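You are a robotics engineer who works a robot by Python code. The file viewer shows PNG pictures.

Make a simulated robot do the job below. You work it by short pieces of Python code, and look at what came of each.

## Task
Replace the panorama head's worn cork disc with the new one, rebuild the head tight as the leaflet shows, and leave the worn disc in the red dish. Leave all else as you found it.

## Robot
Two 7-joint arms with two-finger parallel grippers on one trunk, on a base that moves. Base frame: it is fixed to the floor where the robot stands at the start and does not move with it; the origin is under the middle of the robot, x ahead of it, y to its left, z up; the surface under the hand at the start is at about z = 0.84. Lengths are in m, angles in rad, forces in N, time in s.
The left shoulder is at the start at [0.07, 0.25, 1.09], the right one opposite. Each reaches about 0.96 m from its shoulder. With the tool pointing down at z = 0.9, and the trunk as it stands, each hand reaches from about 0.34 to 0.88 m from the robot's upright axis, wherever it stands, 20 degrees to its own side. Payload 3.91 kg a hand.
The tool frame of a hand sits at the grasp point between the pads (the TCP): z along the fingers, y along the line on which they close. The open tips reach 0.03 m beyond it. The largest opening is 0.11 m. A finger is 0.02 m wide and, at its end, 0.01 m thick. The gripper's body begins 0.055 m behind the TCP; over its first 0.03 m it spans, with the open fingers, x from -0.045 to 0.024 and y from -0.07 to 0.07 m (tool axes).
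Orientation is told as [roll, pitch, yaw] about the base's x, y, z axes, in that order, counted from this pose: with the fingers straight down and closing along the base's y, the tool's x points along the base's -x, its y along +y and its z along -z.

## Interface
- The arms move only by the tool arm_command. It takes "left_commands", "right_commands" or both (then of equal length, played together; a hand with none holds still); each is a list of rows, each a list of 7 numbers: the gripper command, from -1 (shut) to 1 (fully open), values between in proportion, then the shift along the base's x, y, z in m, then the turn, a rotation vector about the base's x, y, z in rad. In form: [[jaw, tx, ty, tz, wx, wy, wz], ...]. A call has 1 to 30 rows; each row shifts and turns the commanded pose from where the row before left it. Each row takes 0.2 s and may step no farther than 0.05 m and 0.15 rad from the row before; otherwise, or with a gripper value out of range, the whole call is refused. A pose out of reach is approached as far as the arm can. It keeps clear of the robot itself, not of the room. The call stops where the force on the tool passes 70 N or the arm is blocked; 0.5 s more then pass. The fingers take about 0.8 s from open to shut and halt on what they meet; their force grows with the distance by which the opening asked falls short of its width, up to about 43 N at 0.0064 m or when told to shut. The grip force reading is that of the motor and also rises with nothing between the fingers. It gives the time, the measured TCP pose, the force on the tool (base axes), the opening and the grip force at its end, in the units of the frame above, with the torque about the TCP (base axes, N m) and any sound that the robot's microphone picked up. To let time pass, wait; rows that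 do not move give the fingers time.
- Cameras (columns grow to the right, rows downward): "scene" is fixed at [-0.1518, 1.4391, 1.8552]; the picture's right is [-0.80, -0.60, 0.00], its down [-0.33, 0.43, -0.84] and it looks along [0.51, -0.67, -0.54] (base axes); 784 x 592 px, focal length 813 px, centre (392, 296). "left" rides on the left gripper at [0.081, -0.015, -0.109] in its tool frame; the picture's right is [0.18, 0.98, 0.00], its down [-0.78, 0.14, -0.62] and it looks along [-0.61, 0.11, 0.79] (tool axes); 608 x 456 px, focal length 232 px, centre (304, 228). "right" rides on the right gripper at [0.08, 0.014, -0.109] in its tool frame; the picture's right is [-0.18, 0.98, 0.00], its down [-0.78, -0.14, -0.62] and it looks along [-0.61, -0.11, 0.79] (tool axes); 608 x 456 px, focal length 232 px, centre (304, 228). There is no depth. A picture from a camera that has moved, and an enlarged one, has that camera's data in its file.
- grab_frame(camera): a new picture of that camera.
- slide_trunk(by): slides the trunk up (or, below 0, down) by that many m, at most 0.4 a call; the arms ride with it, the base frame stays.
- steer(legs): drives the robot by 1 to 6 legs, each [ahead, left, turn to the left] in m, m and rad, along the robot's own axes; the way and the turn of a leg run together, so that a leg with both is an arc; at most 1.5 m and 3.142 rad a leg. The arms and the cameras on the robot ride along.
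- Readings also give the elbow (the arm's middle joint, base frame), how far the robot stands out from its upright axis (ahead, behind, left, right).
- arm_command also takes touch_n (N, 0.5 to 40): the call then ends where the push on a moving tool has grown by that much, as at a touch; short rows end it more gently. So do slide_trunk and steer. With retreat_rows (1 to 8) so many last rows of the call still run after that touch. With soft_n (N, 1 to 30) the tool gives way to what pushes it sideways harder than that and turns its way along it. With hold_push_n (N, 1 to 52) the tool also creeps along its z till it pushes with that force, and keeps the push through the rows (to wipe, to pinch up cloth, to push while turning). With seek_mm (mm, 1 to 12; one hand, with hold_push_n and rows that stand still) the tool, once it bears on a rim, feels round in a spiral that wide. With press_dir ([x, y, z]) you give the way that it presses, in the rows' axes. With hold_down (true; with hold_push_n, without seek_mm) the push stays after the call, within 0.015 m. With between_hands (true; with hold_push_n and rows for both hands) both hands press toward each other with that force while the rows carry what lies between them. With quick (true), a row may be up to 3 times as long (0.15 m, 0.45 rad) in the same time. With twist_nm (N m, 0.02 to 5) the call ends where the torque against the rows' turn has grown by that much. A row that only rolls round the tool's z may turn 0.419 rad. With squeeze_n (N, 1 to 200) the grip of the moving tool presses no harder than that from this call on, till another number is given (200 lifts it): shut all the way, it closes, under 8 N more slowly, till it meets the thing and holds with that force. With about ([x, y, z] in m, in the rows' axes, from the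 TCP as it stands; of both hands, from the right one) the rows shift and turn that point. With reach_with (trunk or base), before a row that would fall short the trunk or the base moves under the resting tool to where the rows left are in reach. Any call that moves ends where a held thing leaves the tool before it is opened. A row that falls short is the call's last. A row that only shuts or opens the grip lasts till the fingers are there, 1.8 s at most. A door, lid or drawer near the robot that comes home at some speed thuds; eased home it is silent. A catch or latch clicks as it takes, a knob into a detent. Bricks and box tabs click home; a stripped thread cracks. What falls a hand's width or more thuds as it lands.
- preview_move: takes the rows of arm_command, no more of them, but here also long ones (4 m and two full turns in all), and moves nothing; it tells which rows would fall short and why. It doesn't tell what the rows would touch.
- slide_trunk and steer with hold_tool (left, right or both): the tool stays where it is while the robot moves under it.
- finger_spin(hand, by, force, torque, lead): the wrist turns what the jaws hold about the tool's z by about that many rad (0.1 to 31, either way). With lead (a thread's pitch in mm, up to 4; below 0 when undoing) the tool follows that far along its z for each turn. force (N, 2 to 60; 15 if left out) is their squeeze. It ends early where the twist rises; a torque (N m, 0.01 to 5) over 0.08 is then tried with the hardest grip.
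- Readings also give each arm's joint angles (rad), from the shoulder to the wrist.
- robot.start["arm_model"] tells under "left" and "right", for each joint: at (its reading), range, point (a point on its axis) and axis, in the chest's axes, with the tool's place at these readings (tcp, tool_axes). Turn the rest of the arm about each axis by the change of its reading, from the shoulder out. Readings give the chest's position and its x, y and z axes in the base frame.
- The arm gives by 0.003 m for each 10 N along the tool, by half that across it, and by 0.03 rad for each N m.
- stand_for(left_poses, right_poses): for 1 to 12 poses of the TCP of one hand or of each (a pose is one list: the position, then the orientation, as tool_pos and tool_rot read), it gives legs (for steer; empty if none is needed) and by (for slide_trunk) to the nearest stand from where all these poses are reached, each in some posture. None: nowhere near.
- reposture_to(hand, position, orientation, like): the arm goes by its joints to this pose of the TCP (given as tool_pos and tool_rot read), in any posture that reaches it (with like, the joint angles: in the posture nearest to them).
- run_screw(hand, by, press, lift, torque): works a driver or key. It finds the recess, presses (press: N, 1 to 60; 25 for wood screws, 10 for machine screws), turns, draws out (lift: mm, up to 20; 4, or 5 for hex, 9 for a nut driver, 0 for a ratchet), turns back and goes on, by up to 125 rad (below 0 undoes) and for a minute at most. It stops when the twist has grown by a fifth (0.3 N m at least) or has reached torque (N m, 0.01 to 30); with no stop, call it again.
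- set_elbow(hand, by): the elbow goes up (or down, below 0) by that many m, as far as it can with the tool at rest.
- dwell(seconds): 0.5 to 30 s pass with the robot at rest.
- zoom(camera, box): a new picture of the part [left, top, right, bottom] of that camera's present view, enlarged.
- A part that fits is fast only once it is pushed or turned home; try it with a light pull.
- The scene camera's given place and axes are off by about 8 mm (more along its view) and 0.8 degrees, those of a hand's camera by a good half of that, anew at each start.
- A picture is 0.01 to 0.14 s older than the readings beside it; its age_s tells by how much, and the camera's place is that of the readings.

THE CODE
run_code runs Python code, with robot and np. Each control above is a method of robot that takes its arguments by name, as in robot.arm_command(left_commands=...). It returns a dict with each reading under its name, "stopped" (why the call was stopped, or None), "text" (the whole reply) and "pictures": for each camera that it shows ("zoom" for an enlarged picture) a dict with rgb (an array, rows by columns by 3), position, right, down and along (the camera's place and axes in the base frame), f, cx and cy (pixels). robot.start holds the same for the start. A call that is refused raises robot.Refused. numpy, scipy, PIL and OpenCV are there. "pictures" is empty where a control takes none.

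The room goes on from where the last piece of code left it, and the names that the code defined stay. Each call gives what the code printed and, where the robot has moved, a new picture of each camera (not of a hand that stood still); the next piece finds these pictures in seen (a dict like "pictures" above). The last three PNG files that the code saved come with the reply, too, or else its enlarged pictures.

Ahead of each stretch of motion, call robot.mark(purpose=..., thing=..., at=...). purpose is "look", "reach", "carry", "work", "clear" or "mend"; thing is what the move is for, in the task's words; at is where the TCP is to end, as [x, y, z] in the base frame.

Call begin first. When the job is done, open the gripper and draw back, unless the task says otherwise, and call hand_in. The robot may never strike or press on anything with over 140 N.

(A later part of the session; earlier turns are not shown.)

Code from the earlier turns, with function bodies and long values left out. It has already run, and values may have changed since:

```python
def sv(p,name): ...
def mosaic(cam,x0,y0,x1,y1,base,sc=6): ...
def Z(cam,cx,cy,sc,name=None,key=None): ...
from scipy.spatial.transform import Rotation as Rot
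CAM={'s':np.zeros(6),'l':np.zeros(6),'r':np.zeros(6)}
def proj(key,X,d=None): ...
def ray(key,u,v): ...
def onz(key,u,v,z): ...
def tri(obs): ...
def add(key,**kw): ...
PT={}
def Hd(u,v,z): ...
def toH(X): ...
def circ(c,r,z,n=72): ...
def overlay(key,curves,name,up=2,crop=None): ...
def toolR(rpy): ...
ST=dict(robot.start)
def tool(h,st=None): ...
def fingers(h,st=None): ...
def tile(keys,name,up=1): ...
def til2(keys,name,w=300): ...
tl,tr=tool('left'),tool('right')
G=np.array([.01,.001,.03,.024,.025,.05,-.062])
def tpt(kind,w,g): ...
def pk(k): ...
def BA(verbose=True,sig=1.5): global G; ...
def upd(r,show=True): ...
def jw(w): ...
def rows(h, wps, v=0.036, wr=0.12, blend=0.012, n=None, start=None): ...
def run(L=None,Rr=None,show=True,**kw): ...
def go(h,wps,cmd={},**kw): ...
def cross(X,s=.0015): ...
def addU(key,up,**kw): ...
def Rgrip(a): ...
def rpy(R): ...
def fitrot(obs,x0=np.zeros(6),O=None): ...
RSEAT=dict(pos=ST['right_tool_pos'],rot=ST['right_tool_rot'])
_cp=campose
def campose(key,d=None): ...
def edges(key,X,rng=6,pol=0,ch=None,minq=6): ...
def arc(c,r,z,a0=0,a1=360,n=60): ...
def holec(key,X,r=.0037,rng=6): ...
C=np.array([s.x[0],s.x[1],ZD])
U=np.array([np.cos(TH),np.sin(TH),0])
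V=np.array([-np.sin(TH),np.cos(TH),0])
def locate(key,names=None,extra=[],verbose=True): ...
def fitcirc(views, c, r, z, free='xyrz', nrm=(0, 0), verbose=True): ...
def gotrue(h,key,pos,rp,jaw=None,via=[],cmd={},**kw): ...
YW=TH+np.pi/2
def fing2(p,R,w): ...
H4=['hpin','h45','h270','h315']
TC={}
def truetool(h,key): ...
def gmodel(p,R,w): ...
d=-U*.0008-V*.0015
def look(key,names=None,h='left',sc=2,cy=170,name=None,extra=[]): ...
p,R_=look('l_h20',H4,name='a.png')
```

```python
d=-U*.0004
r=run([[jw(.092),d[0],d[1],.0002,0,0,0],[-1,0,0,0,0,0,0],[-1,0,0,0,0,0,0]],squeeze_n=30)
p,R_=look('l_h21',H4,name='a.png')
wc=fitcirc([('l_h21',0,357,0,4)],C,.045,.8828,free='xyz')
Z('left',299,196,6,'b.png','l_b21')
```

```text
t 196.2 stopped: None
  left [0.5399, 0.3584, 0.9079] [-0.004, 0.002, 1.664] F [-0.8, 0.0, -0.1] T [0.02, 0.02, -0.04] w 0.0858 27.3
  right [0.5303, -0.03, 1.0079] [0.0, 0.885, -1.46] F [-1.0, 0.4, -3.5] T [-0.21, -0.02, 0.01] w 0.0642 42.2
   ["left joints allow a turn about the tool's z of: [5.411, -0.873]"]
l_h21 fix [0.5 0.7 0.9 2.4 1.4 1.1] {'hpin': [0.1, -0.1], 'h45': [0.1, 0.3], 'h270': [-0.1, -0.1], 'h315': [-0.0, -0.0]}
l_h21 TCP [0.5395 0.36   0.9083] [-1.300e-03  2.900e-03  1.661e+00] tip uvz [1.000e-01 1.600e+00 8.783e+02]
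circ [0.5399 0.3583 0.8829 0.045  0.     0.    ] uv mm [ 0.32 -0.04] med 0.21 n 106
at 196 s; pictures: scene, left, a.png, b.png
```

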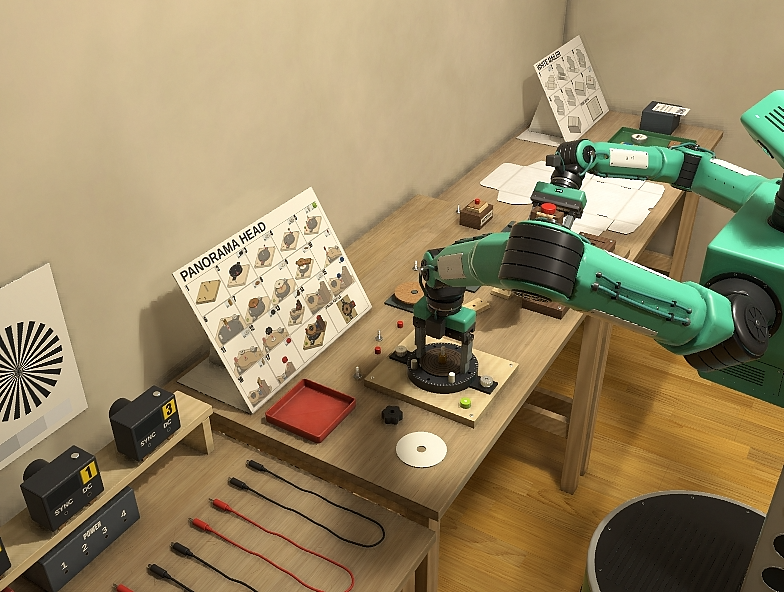

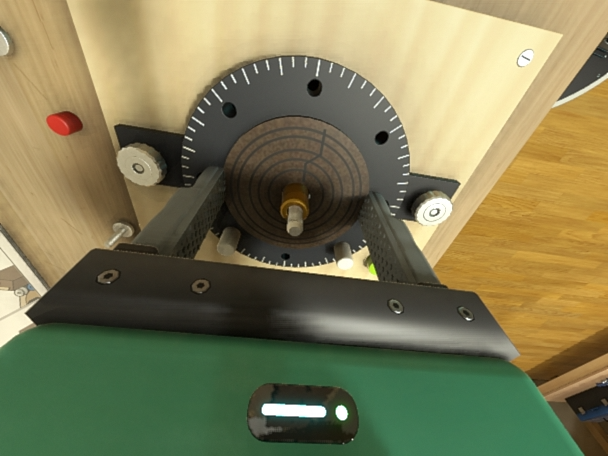

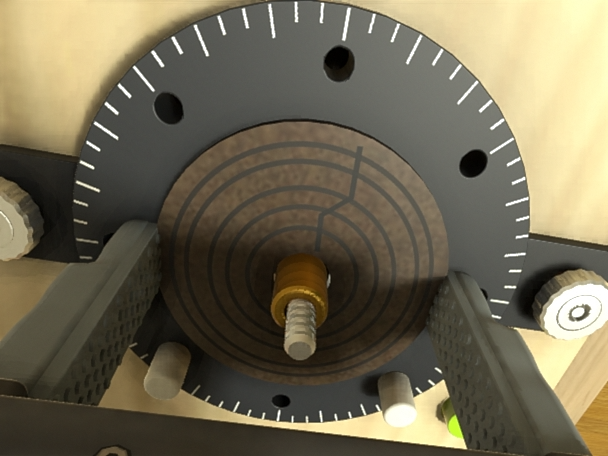

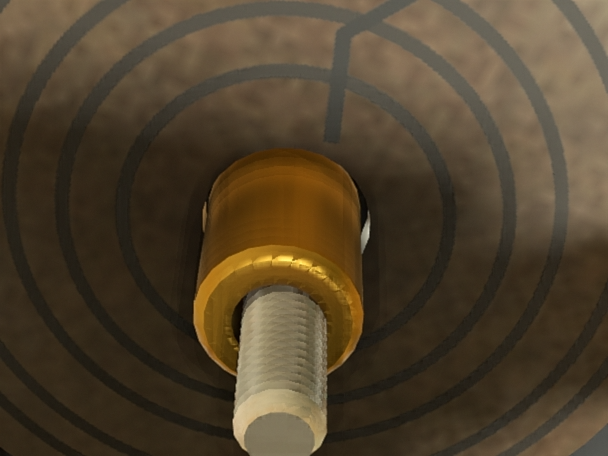

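```python
robot.mark(purpose='carry',thing='worn cork disc: lift it off the bush',at=[C[0],C[1],.955])
r=run([[-1,0,0,d,0,0,0] for d in [0,0,.001,.002,.002,.003,.002]],touch_n=4,squeeze_n=12)
p,R_=look('l_h22',H4,name='a.png')
wc=fitcirc([('l_h22',0,357,0,6)],p-V*.0016,.045,p[2]-.0255,free='xyzab')
Z('scene',445,345,6,'b.png','s_k22')
```

```text
t 198.1 stopped: None
  left [0.54, 0.3597, 0.9187] [-0.009, -0.003, 1.663] F [0.0, 0.1, -0.1] T [-0.02, -0.03, -0.02] w 0.0859 14.4
  right [0.5303, -0.0299, 1.0079] [0.0, 0.885, -1.46] F [-1.5, 0.3, -3.2] T [-0.2, -0.03, 0.04] w 0.0642 43.0
   ["left joints allow a turn about the tool's z of: [5.411, -0.873]"]
l_h22 fix [ 0.9 -0.9 -0.1  0.1 -0.3  2.3] {'h45': [-0.0, 0.1], 'h270': [-0.0, -0.1], 'h315': [0.1, -0.0]}
l_h22 TCP [0.5394 0.3604 0.9191] [-7.9000e-03 -1.1000e-03  1.6606e+00] tip uvz [3.000e-01 2.100e+00 8.891e+02]
circ [0.5399 0.3588 0.8936 0.045  0.0011 0.0054] uv mm [0.46 0.47] med 0.18 n 111
at 198 s; pictures: scene, left, a.png, b.png
```

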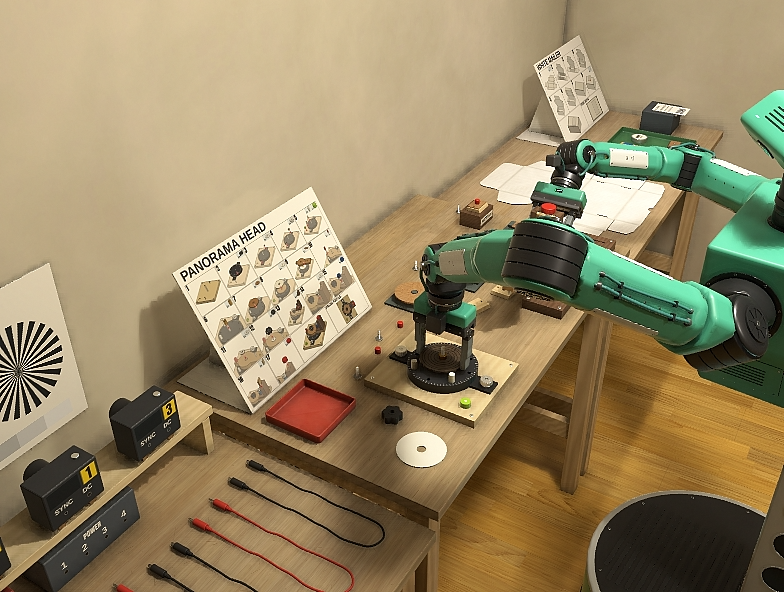

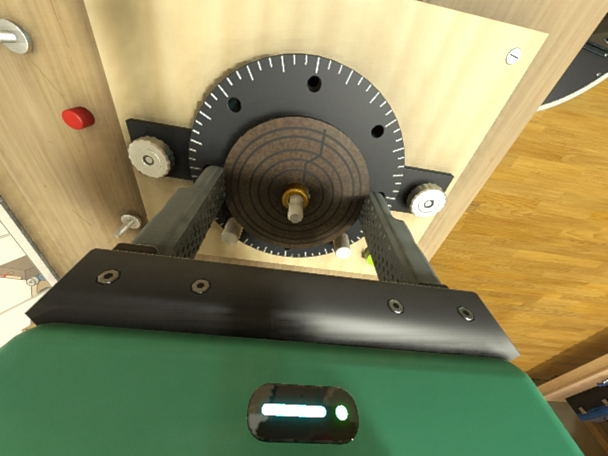

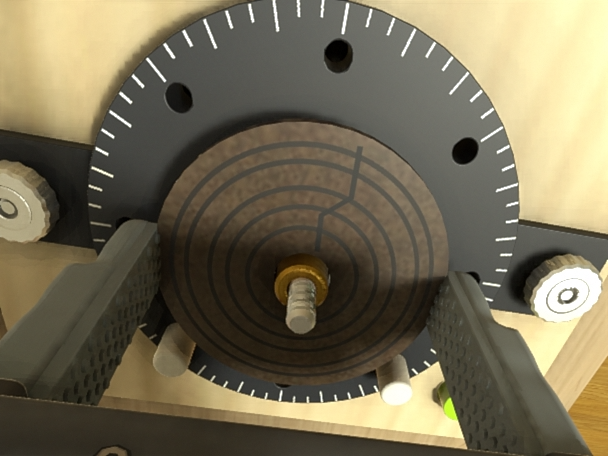

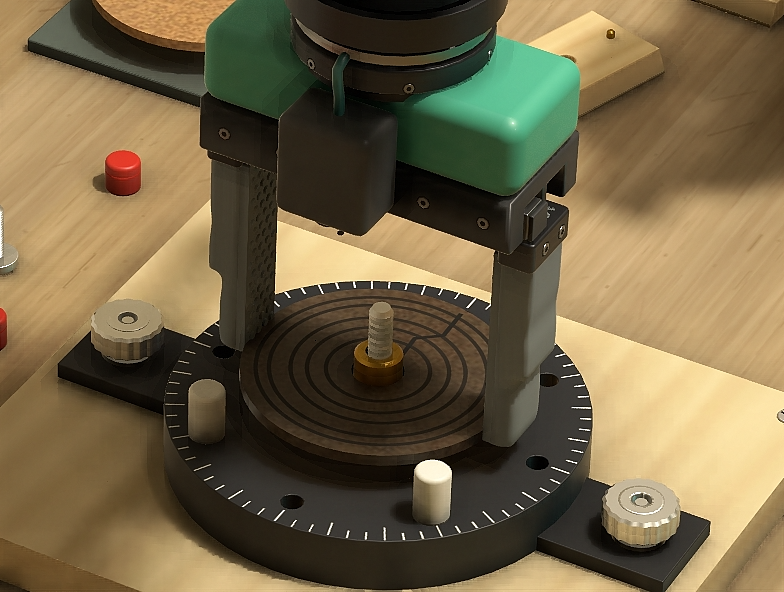

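```python
d=-U*.0003-V*.0004
r=run([[-1,d[0],d[1],.002,0,0,0]]+[[-1,0,0,z,0,0,0] for z in [.003,.004,.005,.005,.005,.005,.005,.003]],touch_n=4)
p,R_=look('l_h23',['h45','h270','h315','hfar'],name='a.png')
wc=fitcirc([('l_h23',0,357,0,6)],p-V*.0016,.045,p[2]-.0255,free='xyzab')
Z('scene',445,345,6,'b.png','s_k23')
DC=np.array([.678,.592]); dth=np.arctan2(.538-.526+.656-.647,.744-.624+.735-.610); print(dth)
```

```text
t 200.3 stopped: None
  left [0.5387, 0.358, 0.9562] [-0.011, -0.003, 1.663] F [-0.4, 0.2, 0.8] T [-0.02, 0.01, 0.01] w 0.0859 14.7
  right [0.5303, -0.03, 1.008] [0.0, 0.885, -1.46] F [-0.2, 0.1, -3.3] T [-0.19, -0.02, 0.02] w 0.0642 42.9
   ["left joints allow a turn about the tool's z of: [5.411, -0.873]"]
l_h23 fix [ 1.3 -0.1 -0.5  0.4  0.6  1.7] {'h45': [0.0, 0.1], 'h270': [-0.0, -0.1], 'h315': [-0.1, -0.0], 'hfar': [0.1, -0.0]}
l_h23 TCP [0.5395 0.3587 0.9561] [-0.008  -0.002   1.6603] tip uvz [2.000e-01 4.000e-01 9.261e+02]
circ [0.5401 0.3571 0.9304 0.045  0.0013 0.0059] uv mm [ 0.41 -1.25] med 0.2 n 106
0.08550529367820472
at 200 s; pictures: scene, left, a.png, b.png
```

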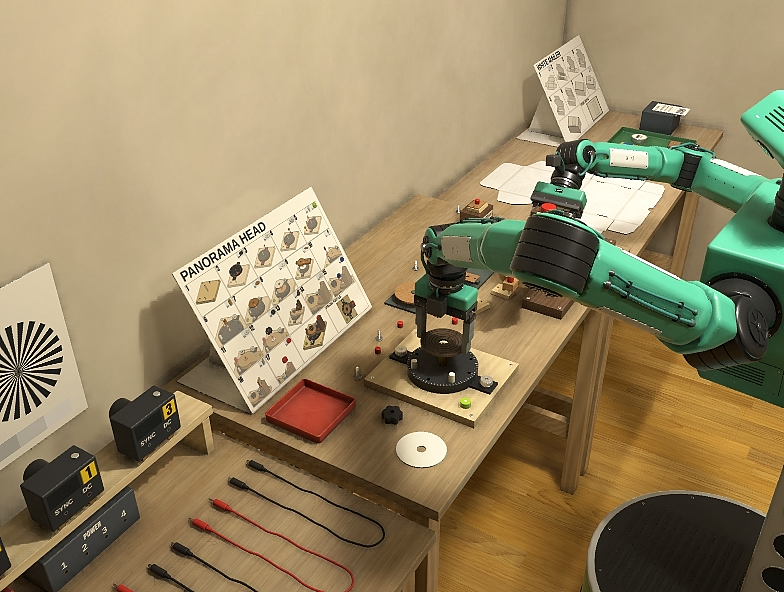

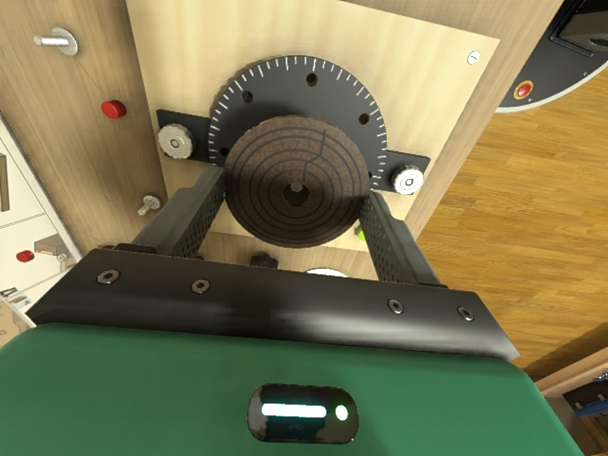

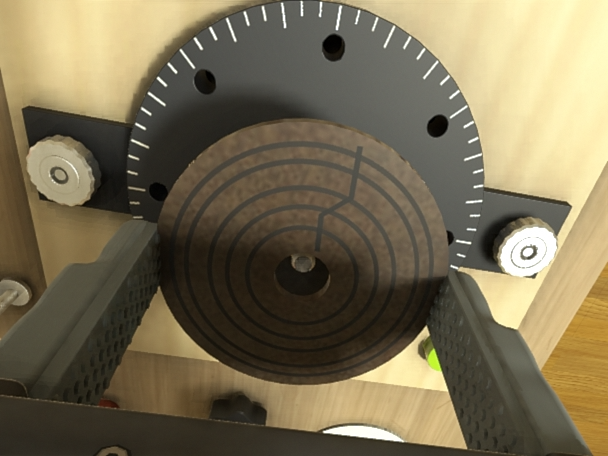

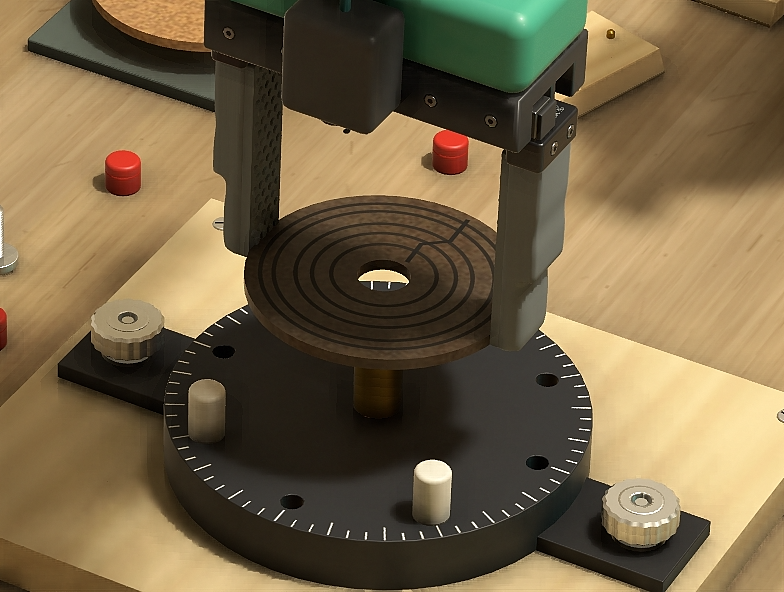

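```python
def sq(c,a,th,z):
    Rz=np.array([[np.cos(th),-np.sin(th)],[np.sin(th),np.cos(th)]])
    return np.c_[np.array([[1,1],[-1,1],[-1,-1],[1,-1],[1,1]])*a@Rz.T+c,np.full(5,z)]
a=onz('s_dish',447,498,.8415); c,d=ray('s_dish',447,458); t=np.linalg.lstsq(d[:2,None],a[:2]-c[:2],rcond=None)[0][0]; print('rim',c+t*d)
overlay('s_dish',[sq(DC,.065,.1,.8595),sq(DC,.061,.1,.8595),sq(DC,.061,.1,.8445),circ(DC,.045,.8445)],'a.png',up=1)
p,_,_=tool('left')
rw=rows('left',[([p[0]+.003,p[1]+.005,.968],None,-1),([DC[0]-.008,DC[1]-.012,.955],[0,0,.95],None),([DC[0],DC[1],.925],[0,0,.885],None),([DC[0],DC[1],.882],None,None)],v=.028)
print(len(rw),robot.preview_move(left_commands=rw)['text'])
```

```text
rim [0.61229492 0.64445011 0.85736734]
16 every row is in reach
at 200 s; pictures: scene, a.png
```

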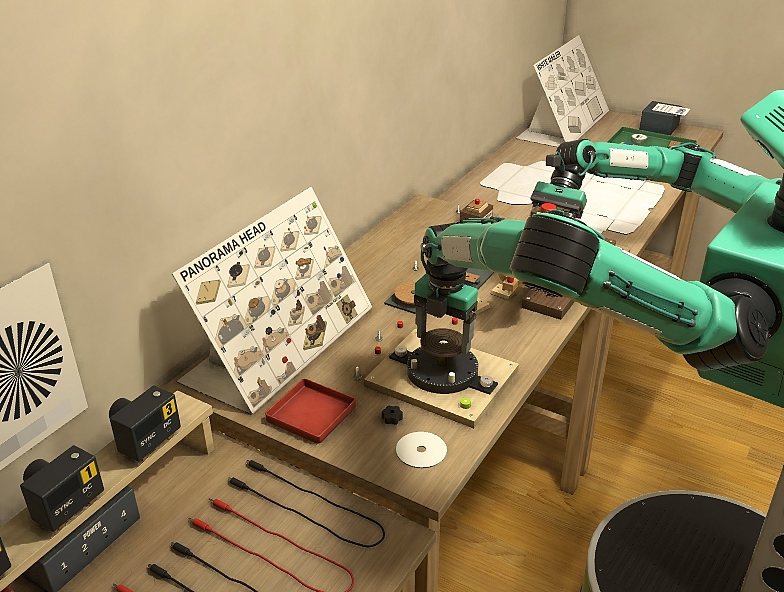

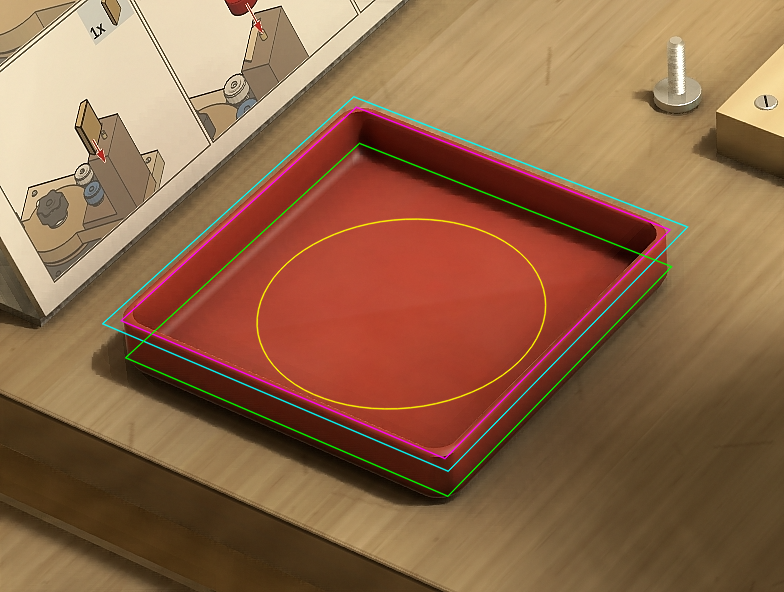

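```python
DC=np.array([.679,.590])
robot.mark(purpose='carry',thing='worn cork disc: into the red dish',at=[DC[0],DC[1],.8745])
r=go('left',[([p[0]+.003,p[1]+.005,.968],None,-1),([DC[0]-.008,DC[1]-.012,.955],[0,0,.95],None),([DC[0],DC[1],.925],[0,0,.885],None),([DC[0],DC[1],.892],None,None)],v=.028)
Z('left',297,170,1.6,'a.png','l_d1'); Z('scene',310,405,6,'b.png','s_d1')
```

```text
t 204.4 stopped: None
  left [0.6794, 0.5892, 0.8926] [-0.002, 0.008, 0.89] F [0.1, -0.1, 0.0] T [0.02, -0.01, 0.0] w 0.0859 14.3
  right [0.5304, -0.0295, 1.0079] [-0.003, 0.883, -1.462] F [-0.4, 0.4, -3.0] T [-0.2, -0.02, 0.03] w 0.0642 43.3
   ["left joints allow a turn about the tool's z of: [3.665, -2.443]"]
at 204 s; pictures: scene, left, a.png, b.png
```

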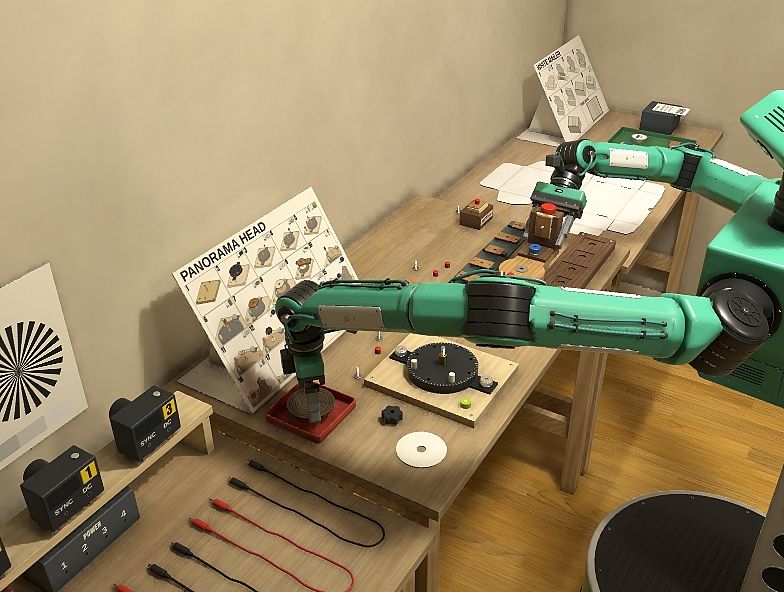

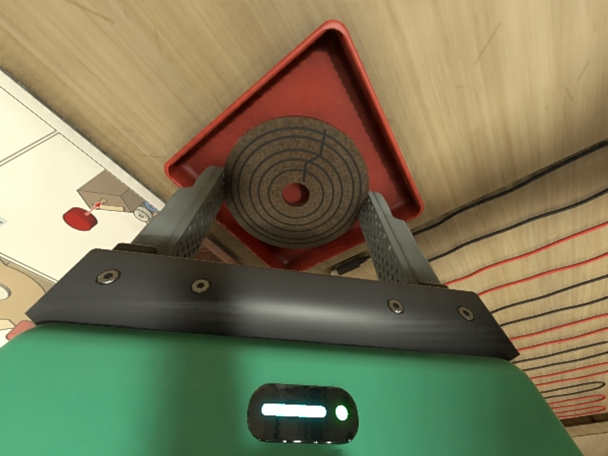

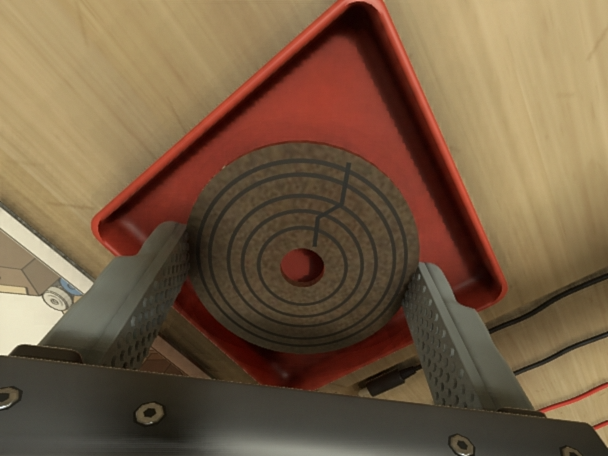

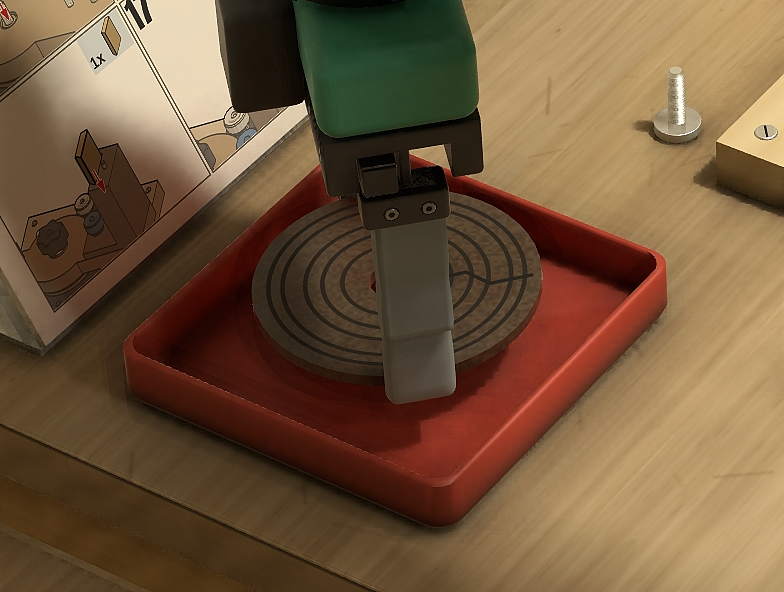

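```python
r=run([[-1,0,0,z,0,0,0] for z in [-.004,-.004,-.003,-.003,-.002,-.002,-.002,-.0015,-.0015,-.001]],touch_n=2.5)
NC=PT['newc'].copy()
nd=fitcirc([('s_new',0,357,-1,4,[1,0,-1]),('r_new',0,357,0,5,[1,0,-1])],NC,.045,.864,free='xyz')
if r['left_tool_pos'][2]<.879:
    robot.mark(purpose='clear',thing='worn cork disc in the red dish',at=[DC[0],DC[1],.93])
    r=run([[jw(.096),0,0,.0006,0,0,0],[jw(.098),0,0,.001,0,0,0]])
    p,_,_=tool('left')
    rw=rows('left',[([p[0],p[1],.945],None,jw(.099)),([.69,.36,.97],[0,0,1.05],jw(.102)),([NC[0]-.003,NC[1]+.012,.95],[0,0,1.2],jw(.104)),([NC[0],NC[1],.908],None,None)],v=.034)
    print(len(rw),robot.preview_move(left_commands=rw)['text'])
```

```text
t 206.6 stopped: stopped in row 8 (left hand): the force on the tool changed by as much as was asked; the commanded pose now lies on the row's line, as far along as the tool got
  left [0.6797, 0.5894, 0.8742] [-0.002, 0.008, 0.89] F [0.4, -0.2, -0.7] T [-0.04, 0.03, -0.02] w 0.0859 14.1
  right [0.5304, -0.0295, 1.0079] [-0.001, 0.886, -1.463] F [0.0, 0.3, -3.9] T [-0.22, -0.01, 0.0] w 0.0642 42.8
   ["left joints allow a turn about the tool's z of: [3.665, -2.443]", "stopped in row 8 (left hand): the force on the tool changed by as much as was asked; the commanded pose now lies on the row's line, as far along as the tool got"]
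circ [0.7507 0.1573 0.863  0.045  0.     0.    ] uv mm [ 190.58 -220.66] med 0.27 n 233
t 207.7 stopped: None
  left [0.6785, 0.5907, 0.8763] [-0.001, 0.012, 0.89] F [-0.7, -0.6, -0.4] T [0.02, 0.0, 0.04] w 0.0979 0.0
  right [0.5304, -0.0295, 1.0079] [-0.002, 0.883, -1.462] F [0.2, -0.2, -3.2] T [-0.22, -0.01, 0.01] w 0.0642 43.1
   ["left joints allow a turn about the tool's z of: [3.665, -2.443]"]
21 left hand would fall short: row 14, 15, 16, 17, 18, 19, 20 (row 14: joint 1, 2 at its end (1 is at the shoulder); short by 0.006 m and 0.0 rad; another posture of the arm reaches the last pose; with reach_with the robot looks for a place from which the rows are in reach)
at 208 s; pictures: scene, left
```

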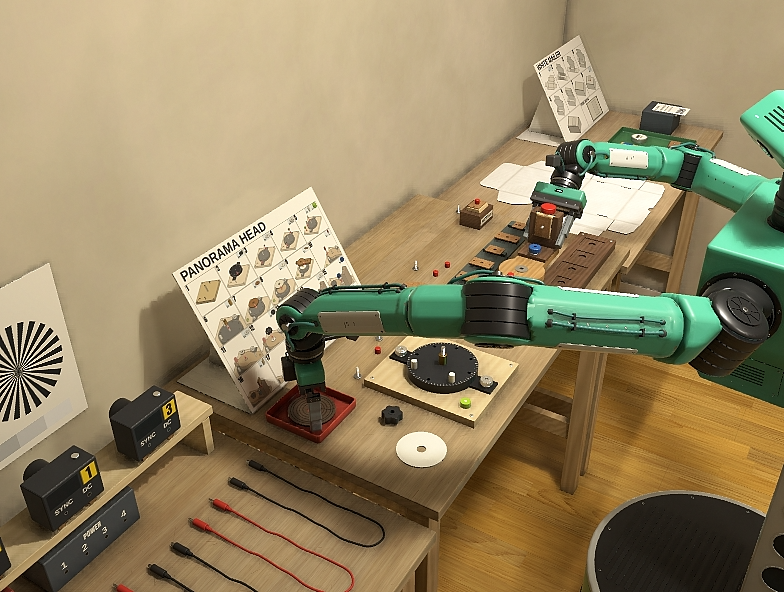

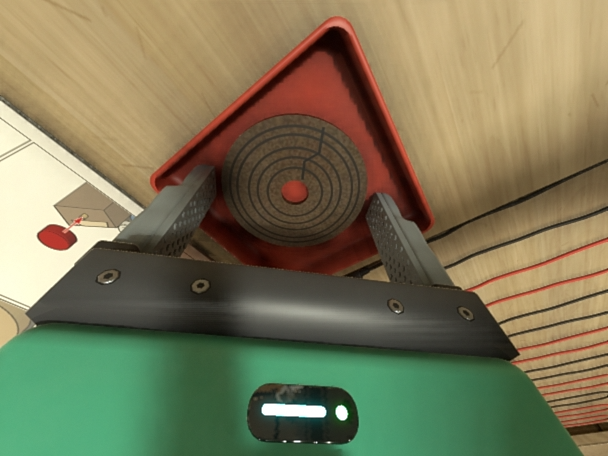

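```python
print(ST['left_joint angles'],ST['right_joint angles'],ST['right_elbow'],ST['stands out'],ST['robot x, y, heading'])
def rz(a): return Rot.from_rotvec([0,0,a]).as_matrix()
def prev(h,wps):
    p0,Rm,_=tool(h); out=[]
    for p,rp in wps:
        Rn=toolR(rp); out.append([0]+list(map(float,np.r_[np.array(p)-p0,Rot.from_matrix(Rn@Rm.T).as_rotvec()]))); p0,Rm=np.array(p),Rn
    return robot.preview_move(**{h+'_commands':out})['text']
for phi in (.12,.16,.2,.25,.3):
    T=lambda p,rp:(rz(phi)@np.array(p),[rp[0],rp[1],rp[2]+phi])
    L=[([.679,.59,.96],[0,0,.89]),([.6,.38,.975],[0,0,1.3])]+[T(*a) for a in [([nd[0],nd[1],.95],[0,0,1.2]),([nd[0],nd[1],.887],[0,0,1.2]),([nd[0],nd[1],.97],[0,0,1.2]),([C[0],C[1],.97],[0,0,YW]),([C[0],C[1],.908],[0,0,YW]),([.456,.55,.95],[0,0,YW]),([.456,.55,.871],[0,0,YW]),([.546,.515,.876],[0,0,YW])]]
    Rr=[T([.55,.23,1.01],RSEAT['rot']),T(RSEAT['pos'],RSEAT['rot'])]
    print(phi,prev('left',L)[:150],'|',prev('right',Rr)[:150])
```

```text
[-1.147, 2.299, 0.6, 0.998, 2.194, -1.229, 0.792] [1.37, 0.705, -1.196, 1.902, -1.19, 1.08, -0.574] [0.3844, -0.4935, 1.0297] [0.739, 0.29, 0.645, 0.573] [-0.0003, 0.0007, 0.002]
0.12 left hand would fall short: row 3, 4, 5 (row 3: joint 1, 2 at its end (1 is at the shoulder); short by 0.037 m and 0.0 rad; another posture of the arm | every row is in reach
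0.16 left hand would fall short: row 3, 4, 5 (row 3: joint 1, 2 at its end (1 is at the shoulder); short by 0.012 m and 0.0 rad; another posture of the arm | every row is in reach
0.2 left hand would fall short: row 4 (row 4: joint 1, 2 at its end (1 is at the shoulder); short by 0.011 m and 0.0 rad; another posture of the arm reach | every row is in reach
0.25 every row is in reach | every row is in reach
0.3 every row is in reach | every row is in reach
at 208 s; pictures: scene
```

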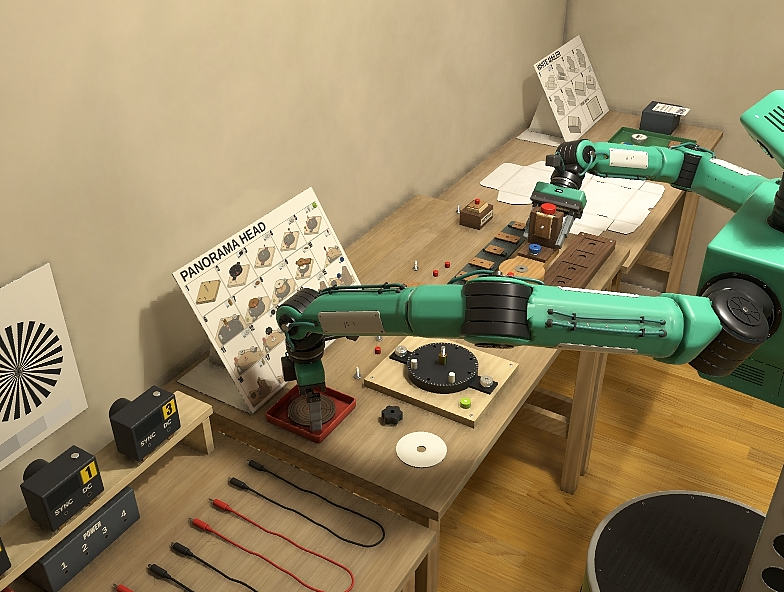

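```python
a=onz('s_0',251,413,.8415);b=onz('s_0',372,307,.8415);e=(b-a)/np.linalg.norm(b-a)
c,d=ray('s_0',313,187);t=((b-c)@e)/(d@e);print('leaflet right edge',b,c+t*d)
p,_,_=tool('left')
hov=rz(.3)@np.array([.725,.175,.97]); print(hov)
robot.mark(purpose='reach',thing='new cork disc',at=[nd[0],nd[1],.8875])
r=go('left',[([p[0],p[1],.95],None,jw(.099)),(hov,[0,0,1.4],jw(.104))],v=.034)
r=upd(robot.steer(legs=[[0,0,-.3]])); print(r['robot x, y, heading'],r['left_joint angles'])
Z('right',298,82,6,'a.png','r_w24')
```

```text
leaflet right edge [0.81062721 0.23747499 0.8415    ] [0.95479353 0.25083757 1.10331363]
[0.64090292 0.38143604 0.97      ]
t 211.2 stopped: None
  left [0.6416, 0.3821, 0.9687] [0.0, -0.006, 1.395] F [0.1, -0.4, -1.0] T [-0.03, -0.01, -0.02] w 0.1037 0.0
  right [0.5304, -0.03, 1.0079] [-0.001, 0.887, -1.461] F [0.4, 0.6, -3.7] T [-0.2, 0.0, 0.0] w 0.0642 42.9
   ["left joints allow a turn about the tool's z of: [4.887, -1.222]"]
t 212.6 stopped: None
  left [0.7271, 0.1714, 0.968] [0.0, -0.004, 1.089] F [-0.3, 0.4, 0.1] T [0.0, -0.01, 0.02] w 0.1037 0.0
  right [0.4974, -0.1874, 1.0083] [-0.003, 0.884, -1.767] F [0.2, -1.0, -3.6] T [-0.22, 0.03, -0.01] w 0.0642 43.5
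[-0.0023, -0.0049, -0.307] [-0.831, 2.424, 0.576, 1.518, 2.161, -1.211, 1.81]
at 213 s; pictures: scene, right, left, a.png
```

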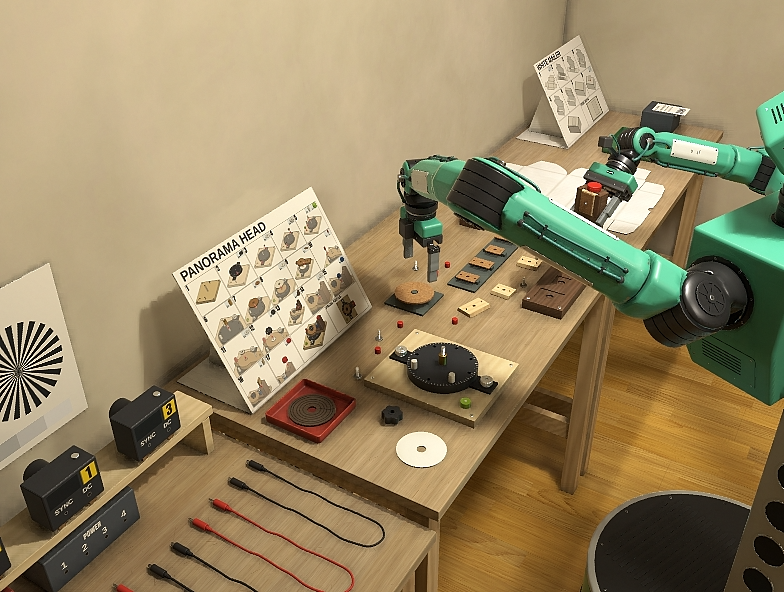

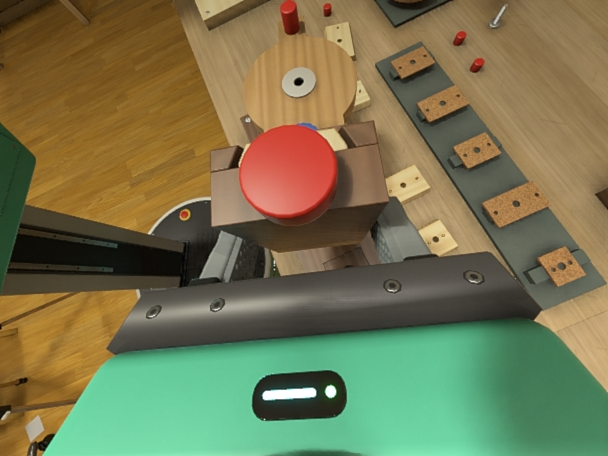

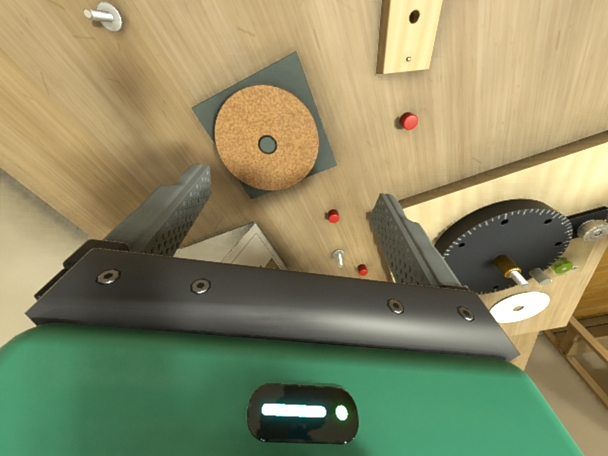

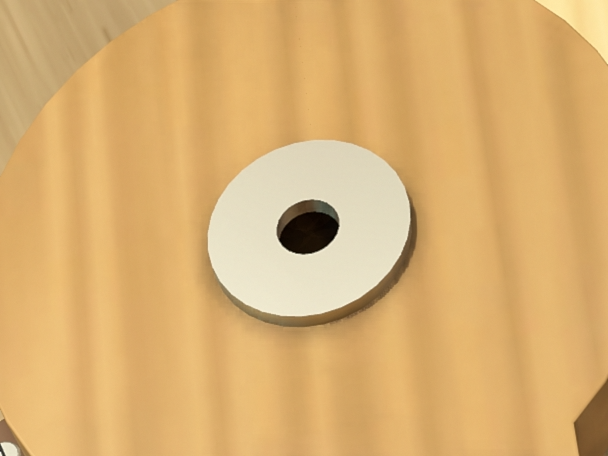

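```python
def hsvch(): return None
Z('left',268,137,3,'a.png','l_n1')
x=fitcirc([('l_n1',0,357,0,14,[1,0,-1])],nd,.045,.863,free='xyz')
x=fitcirc([('l_n1',0,357,0,4,[1,0,-1])],x,.045,x[2],free='xyz')
overlay('l_n1',[circ(x,.045,x[2]),circ(x,.0086,x[2])],'a.png')
print(truetool('left','l_n1')[0],ST['left_tool_pos'])
```

```text
circ [0.7525 0.1596 0.8634 0.045  0.     0.    ] uv mm [ 192.54 -218.55] med 0.27 n 121
circ [0.7525 0.1596 0.8634 0.045  0.     0.    ] uv mm [ 192.55 -218.55] med 0.26 n 121
[0.72902473 0.17297339 0.96827538] [0.7271, 0.1714, 0.968]
at 213 s; pictures: a.png
```

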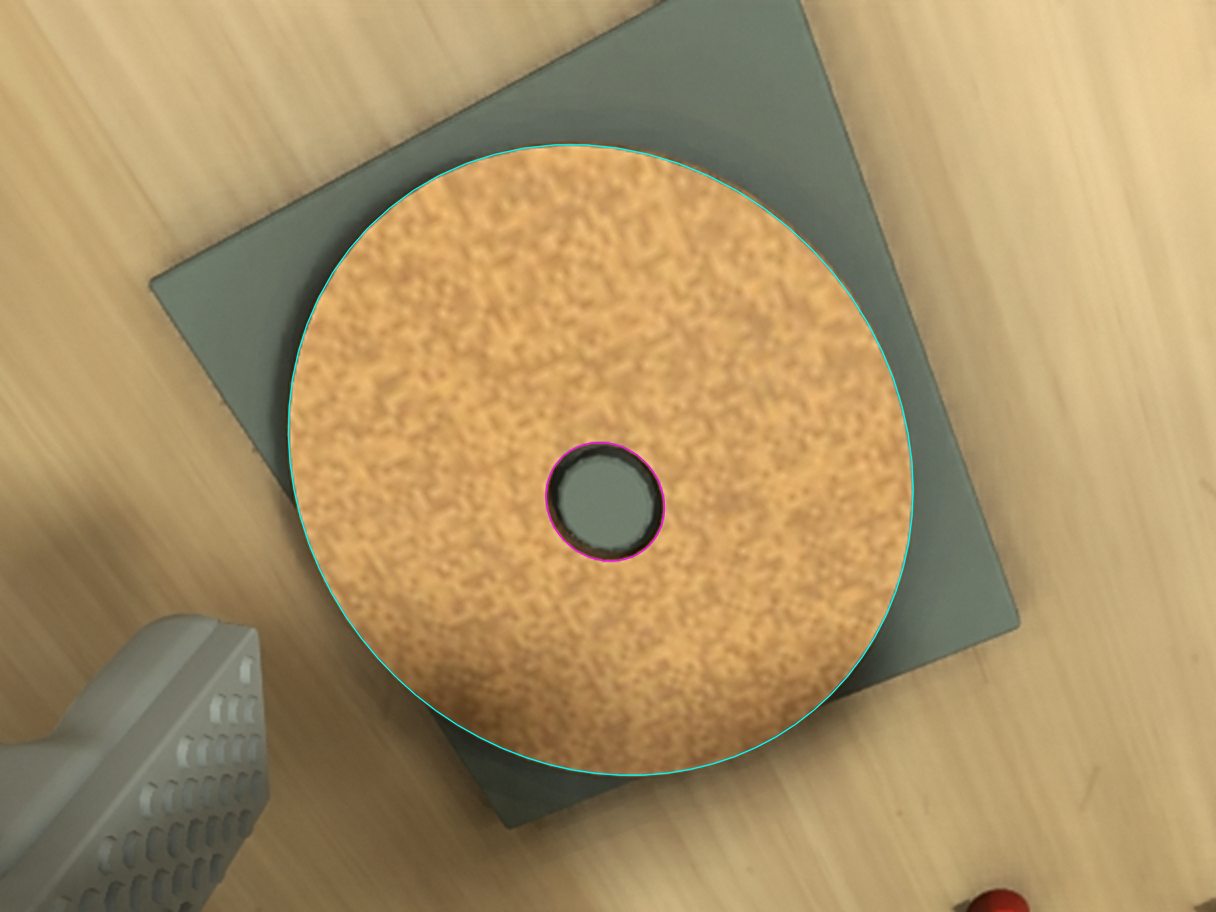

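```python
yw=1.1; tg=np.array([x[0],x[1],.8882])+.001*np.array([np.cos(yw),np.sin(yw),0])
robot.mark(purpose='reach',thing='new cork disc',at=list(tg))
r=gotrue('left','l_n1',tg,[0,0,yw],jw(.1),via=[(tg+[0,0,.04],[0,0,yw],jw(.104))],v=.016,blend=.006)
def disc_in_hand(key,z0=.0247,pol=0,ch=None,rng=8,name='a.png',r=.045,free='xyz'):
    Z('left',297,170,2,None,key); p,R_=truetool('left',key); c=p+R_@[.001,0,z0]
    n=R_[:,2]; 
    x=fitcirc([(key,0,357,pol,rng,ch)],c,r,c[2],free=free,verbose=False)
    x=fitcirc([(key,0,357,pol,3,ch)],x,r,x[2],free=free,nrm=x[4:])
    print('TCP',p.round(4),rpy(R_).round(4),'disc top in tool mm',((x[:3]-p)@R_*1000).round(1))
    overlay(key,[circ(x,r,x[2]),circ(x,.0086,x[2])],name); return x,p,R_
x,p,R_=disc_in_hand('l_n2',pol=-1,ch=[1,0,-1])
```

```text
t 214.6 stopped: None
  left [0.751, 0.1589, 0.8874] [0.003, 0.002, 1.101] F [-0.5, 1.2, -0.3] T [0.0, -0.02, -0.01] w 0.1006 0.0
  right [0.4976, -0.1878, 1.0082] [-0.003, 0.886, -1.768] F [-0.1, -0.6, -3.9] T [-0.22, 0.02, 0.02] w 0.0642 42.8
   ["left joints allow a turn about the tool's z of: [4.887, -1.222]"]
circ [0.7512 0.158  0.8639 0.045  0.     0.    ] uv mm [ 191.12 -220.04] med 0.25 n 85
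TCP [0.7516 0.1599 0.8888] [0.0053 0.0016 1.1   ] disc top in tool mm [ 1.9 -0.7 24.9]
at 215 s; pictures: scene, left, a.png
```

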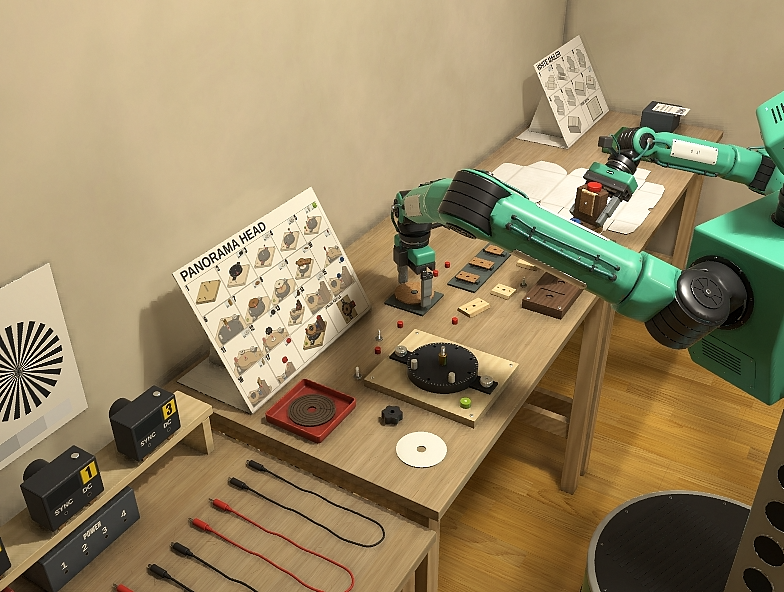

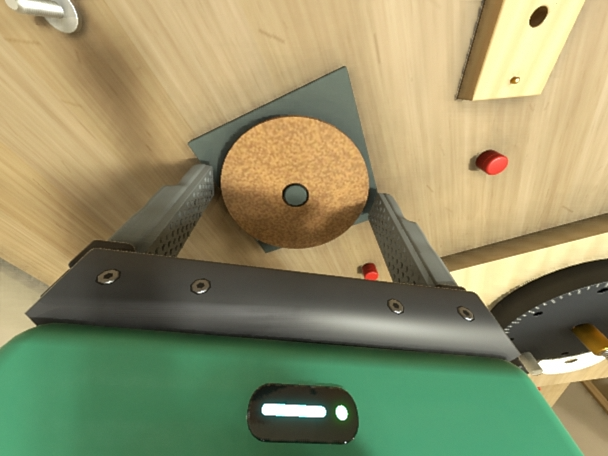

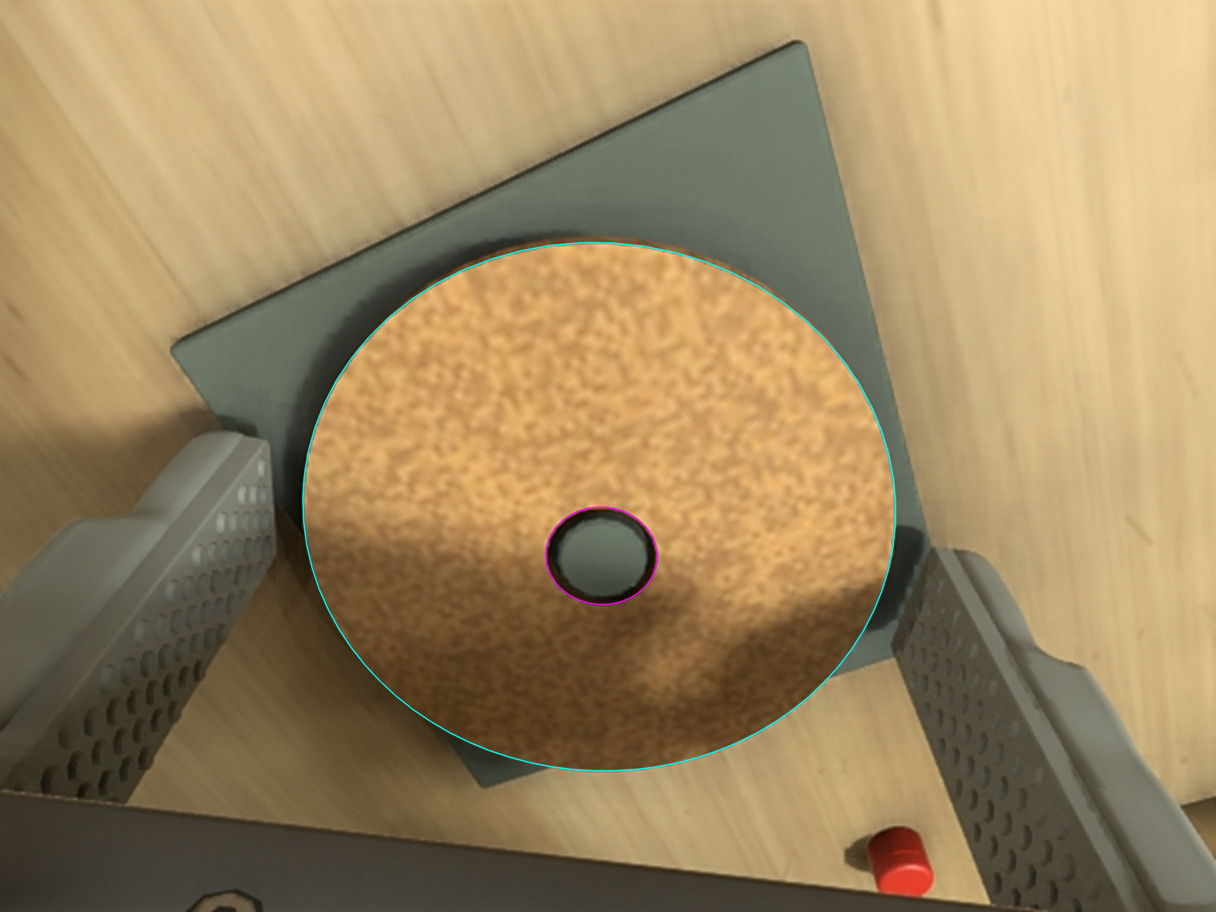

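```python
d=R_@np.array([.0004,-.0004,.0003])
r=run([[jw(.094),*d,0,0,0],[-1,0,0,0,0,0,0],[-1,0,0,0,0,0,0]],squeeze_n=14)
if r['left_grip_width']>.084:
    robot.mark(purpose='carry',thing='new cork disc: onto the bush',at=[C[0],C[1],.909])
    r=run([[-1,0,0,z,0,0,0] for z in [.002,.003,.004,.005]],touch_n=4)
x,p,R_=disc_in_hand('l_n3',pol=-1,ch=[1,0,-1],free='xyzab')
```

```text
t 216.0 stopped: None
  left [0.7504, 0.1581, 0.8869] [-0.002, 0.001, 1.099] F [0.7, 0.1, 0.5] T [0.02, 0.02, -0.03] w 0.0891 11.0
  right [0.4976, -0.1878, 1.0082] [-0.003, 0.886, -1.768] F [-0.2, 1.1, -3.7] T [-0.19, 0.05, 0.01] w 0.0642 43.1
   ["left joints allow a turn about the tool's z of: [4.887, -1.222]"]
t 217.5 stopped: None
  left [0.7508, 0.159, 0.9019] [-0.002, 0.001, 1.099] F [-0.4, -0.4, -0.7] T [0.05, 0.0, 0.01] w 0.0891 10.9
  right [0.4976, -0.1877, 1.0082] [-0.003, 0.886, -1.768] F [0.0, 0.5, -3.5] T [-0.16, 0.04, 0.01] w 0.0642 42.8
   ["left joints allow a turn about the tool's z of: [4.887, -1.222]"]
circ [0.7529 0.1586 0.8776 0.045  0.0134 0.0247] uv mm [ 192.91 -219.53] med 0.44 n 93
TCP [0.7532 0.1597 0.9032] [-0.0012  0.002   1.0966] disc top in tool mm [ 1.  -0.2 25.6]
at 217 s; pictures: scene, left, a.png
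```

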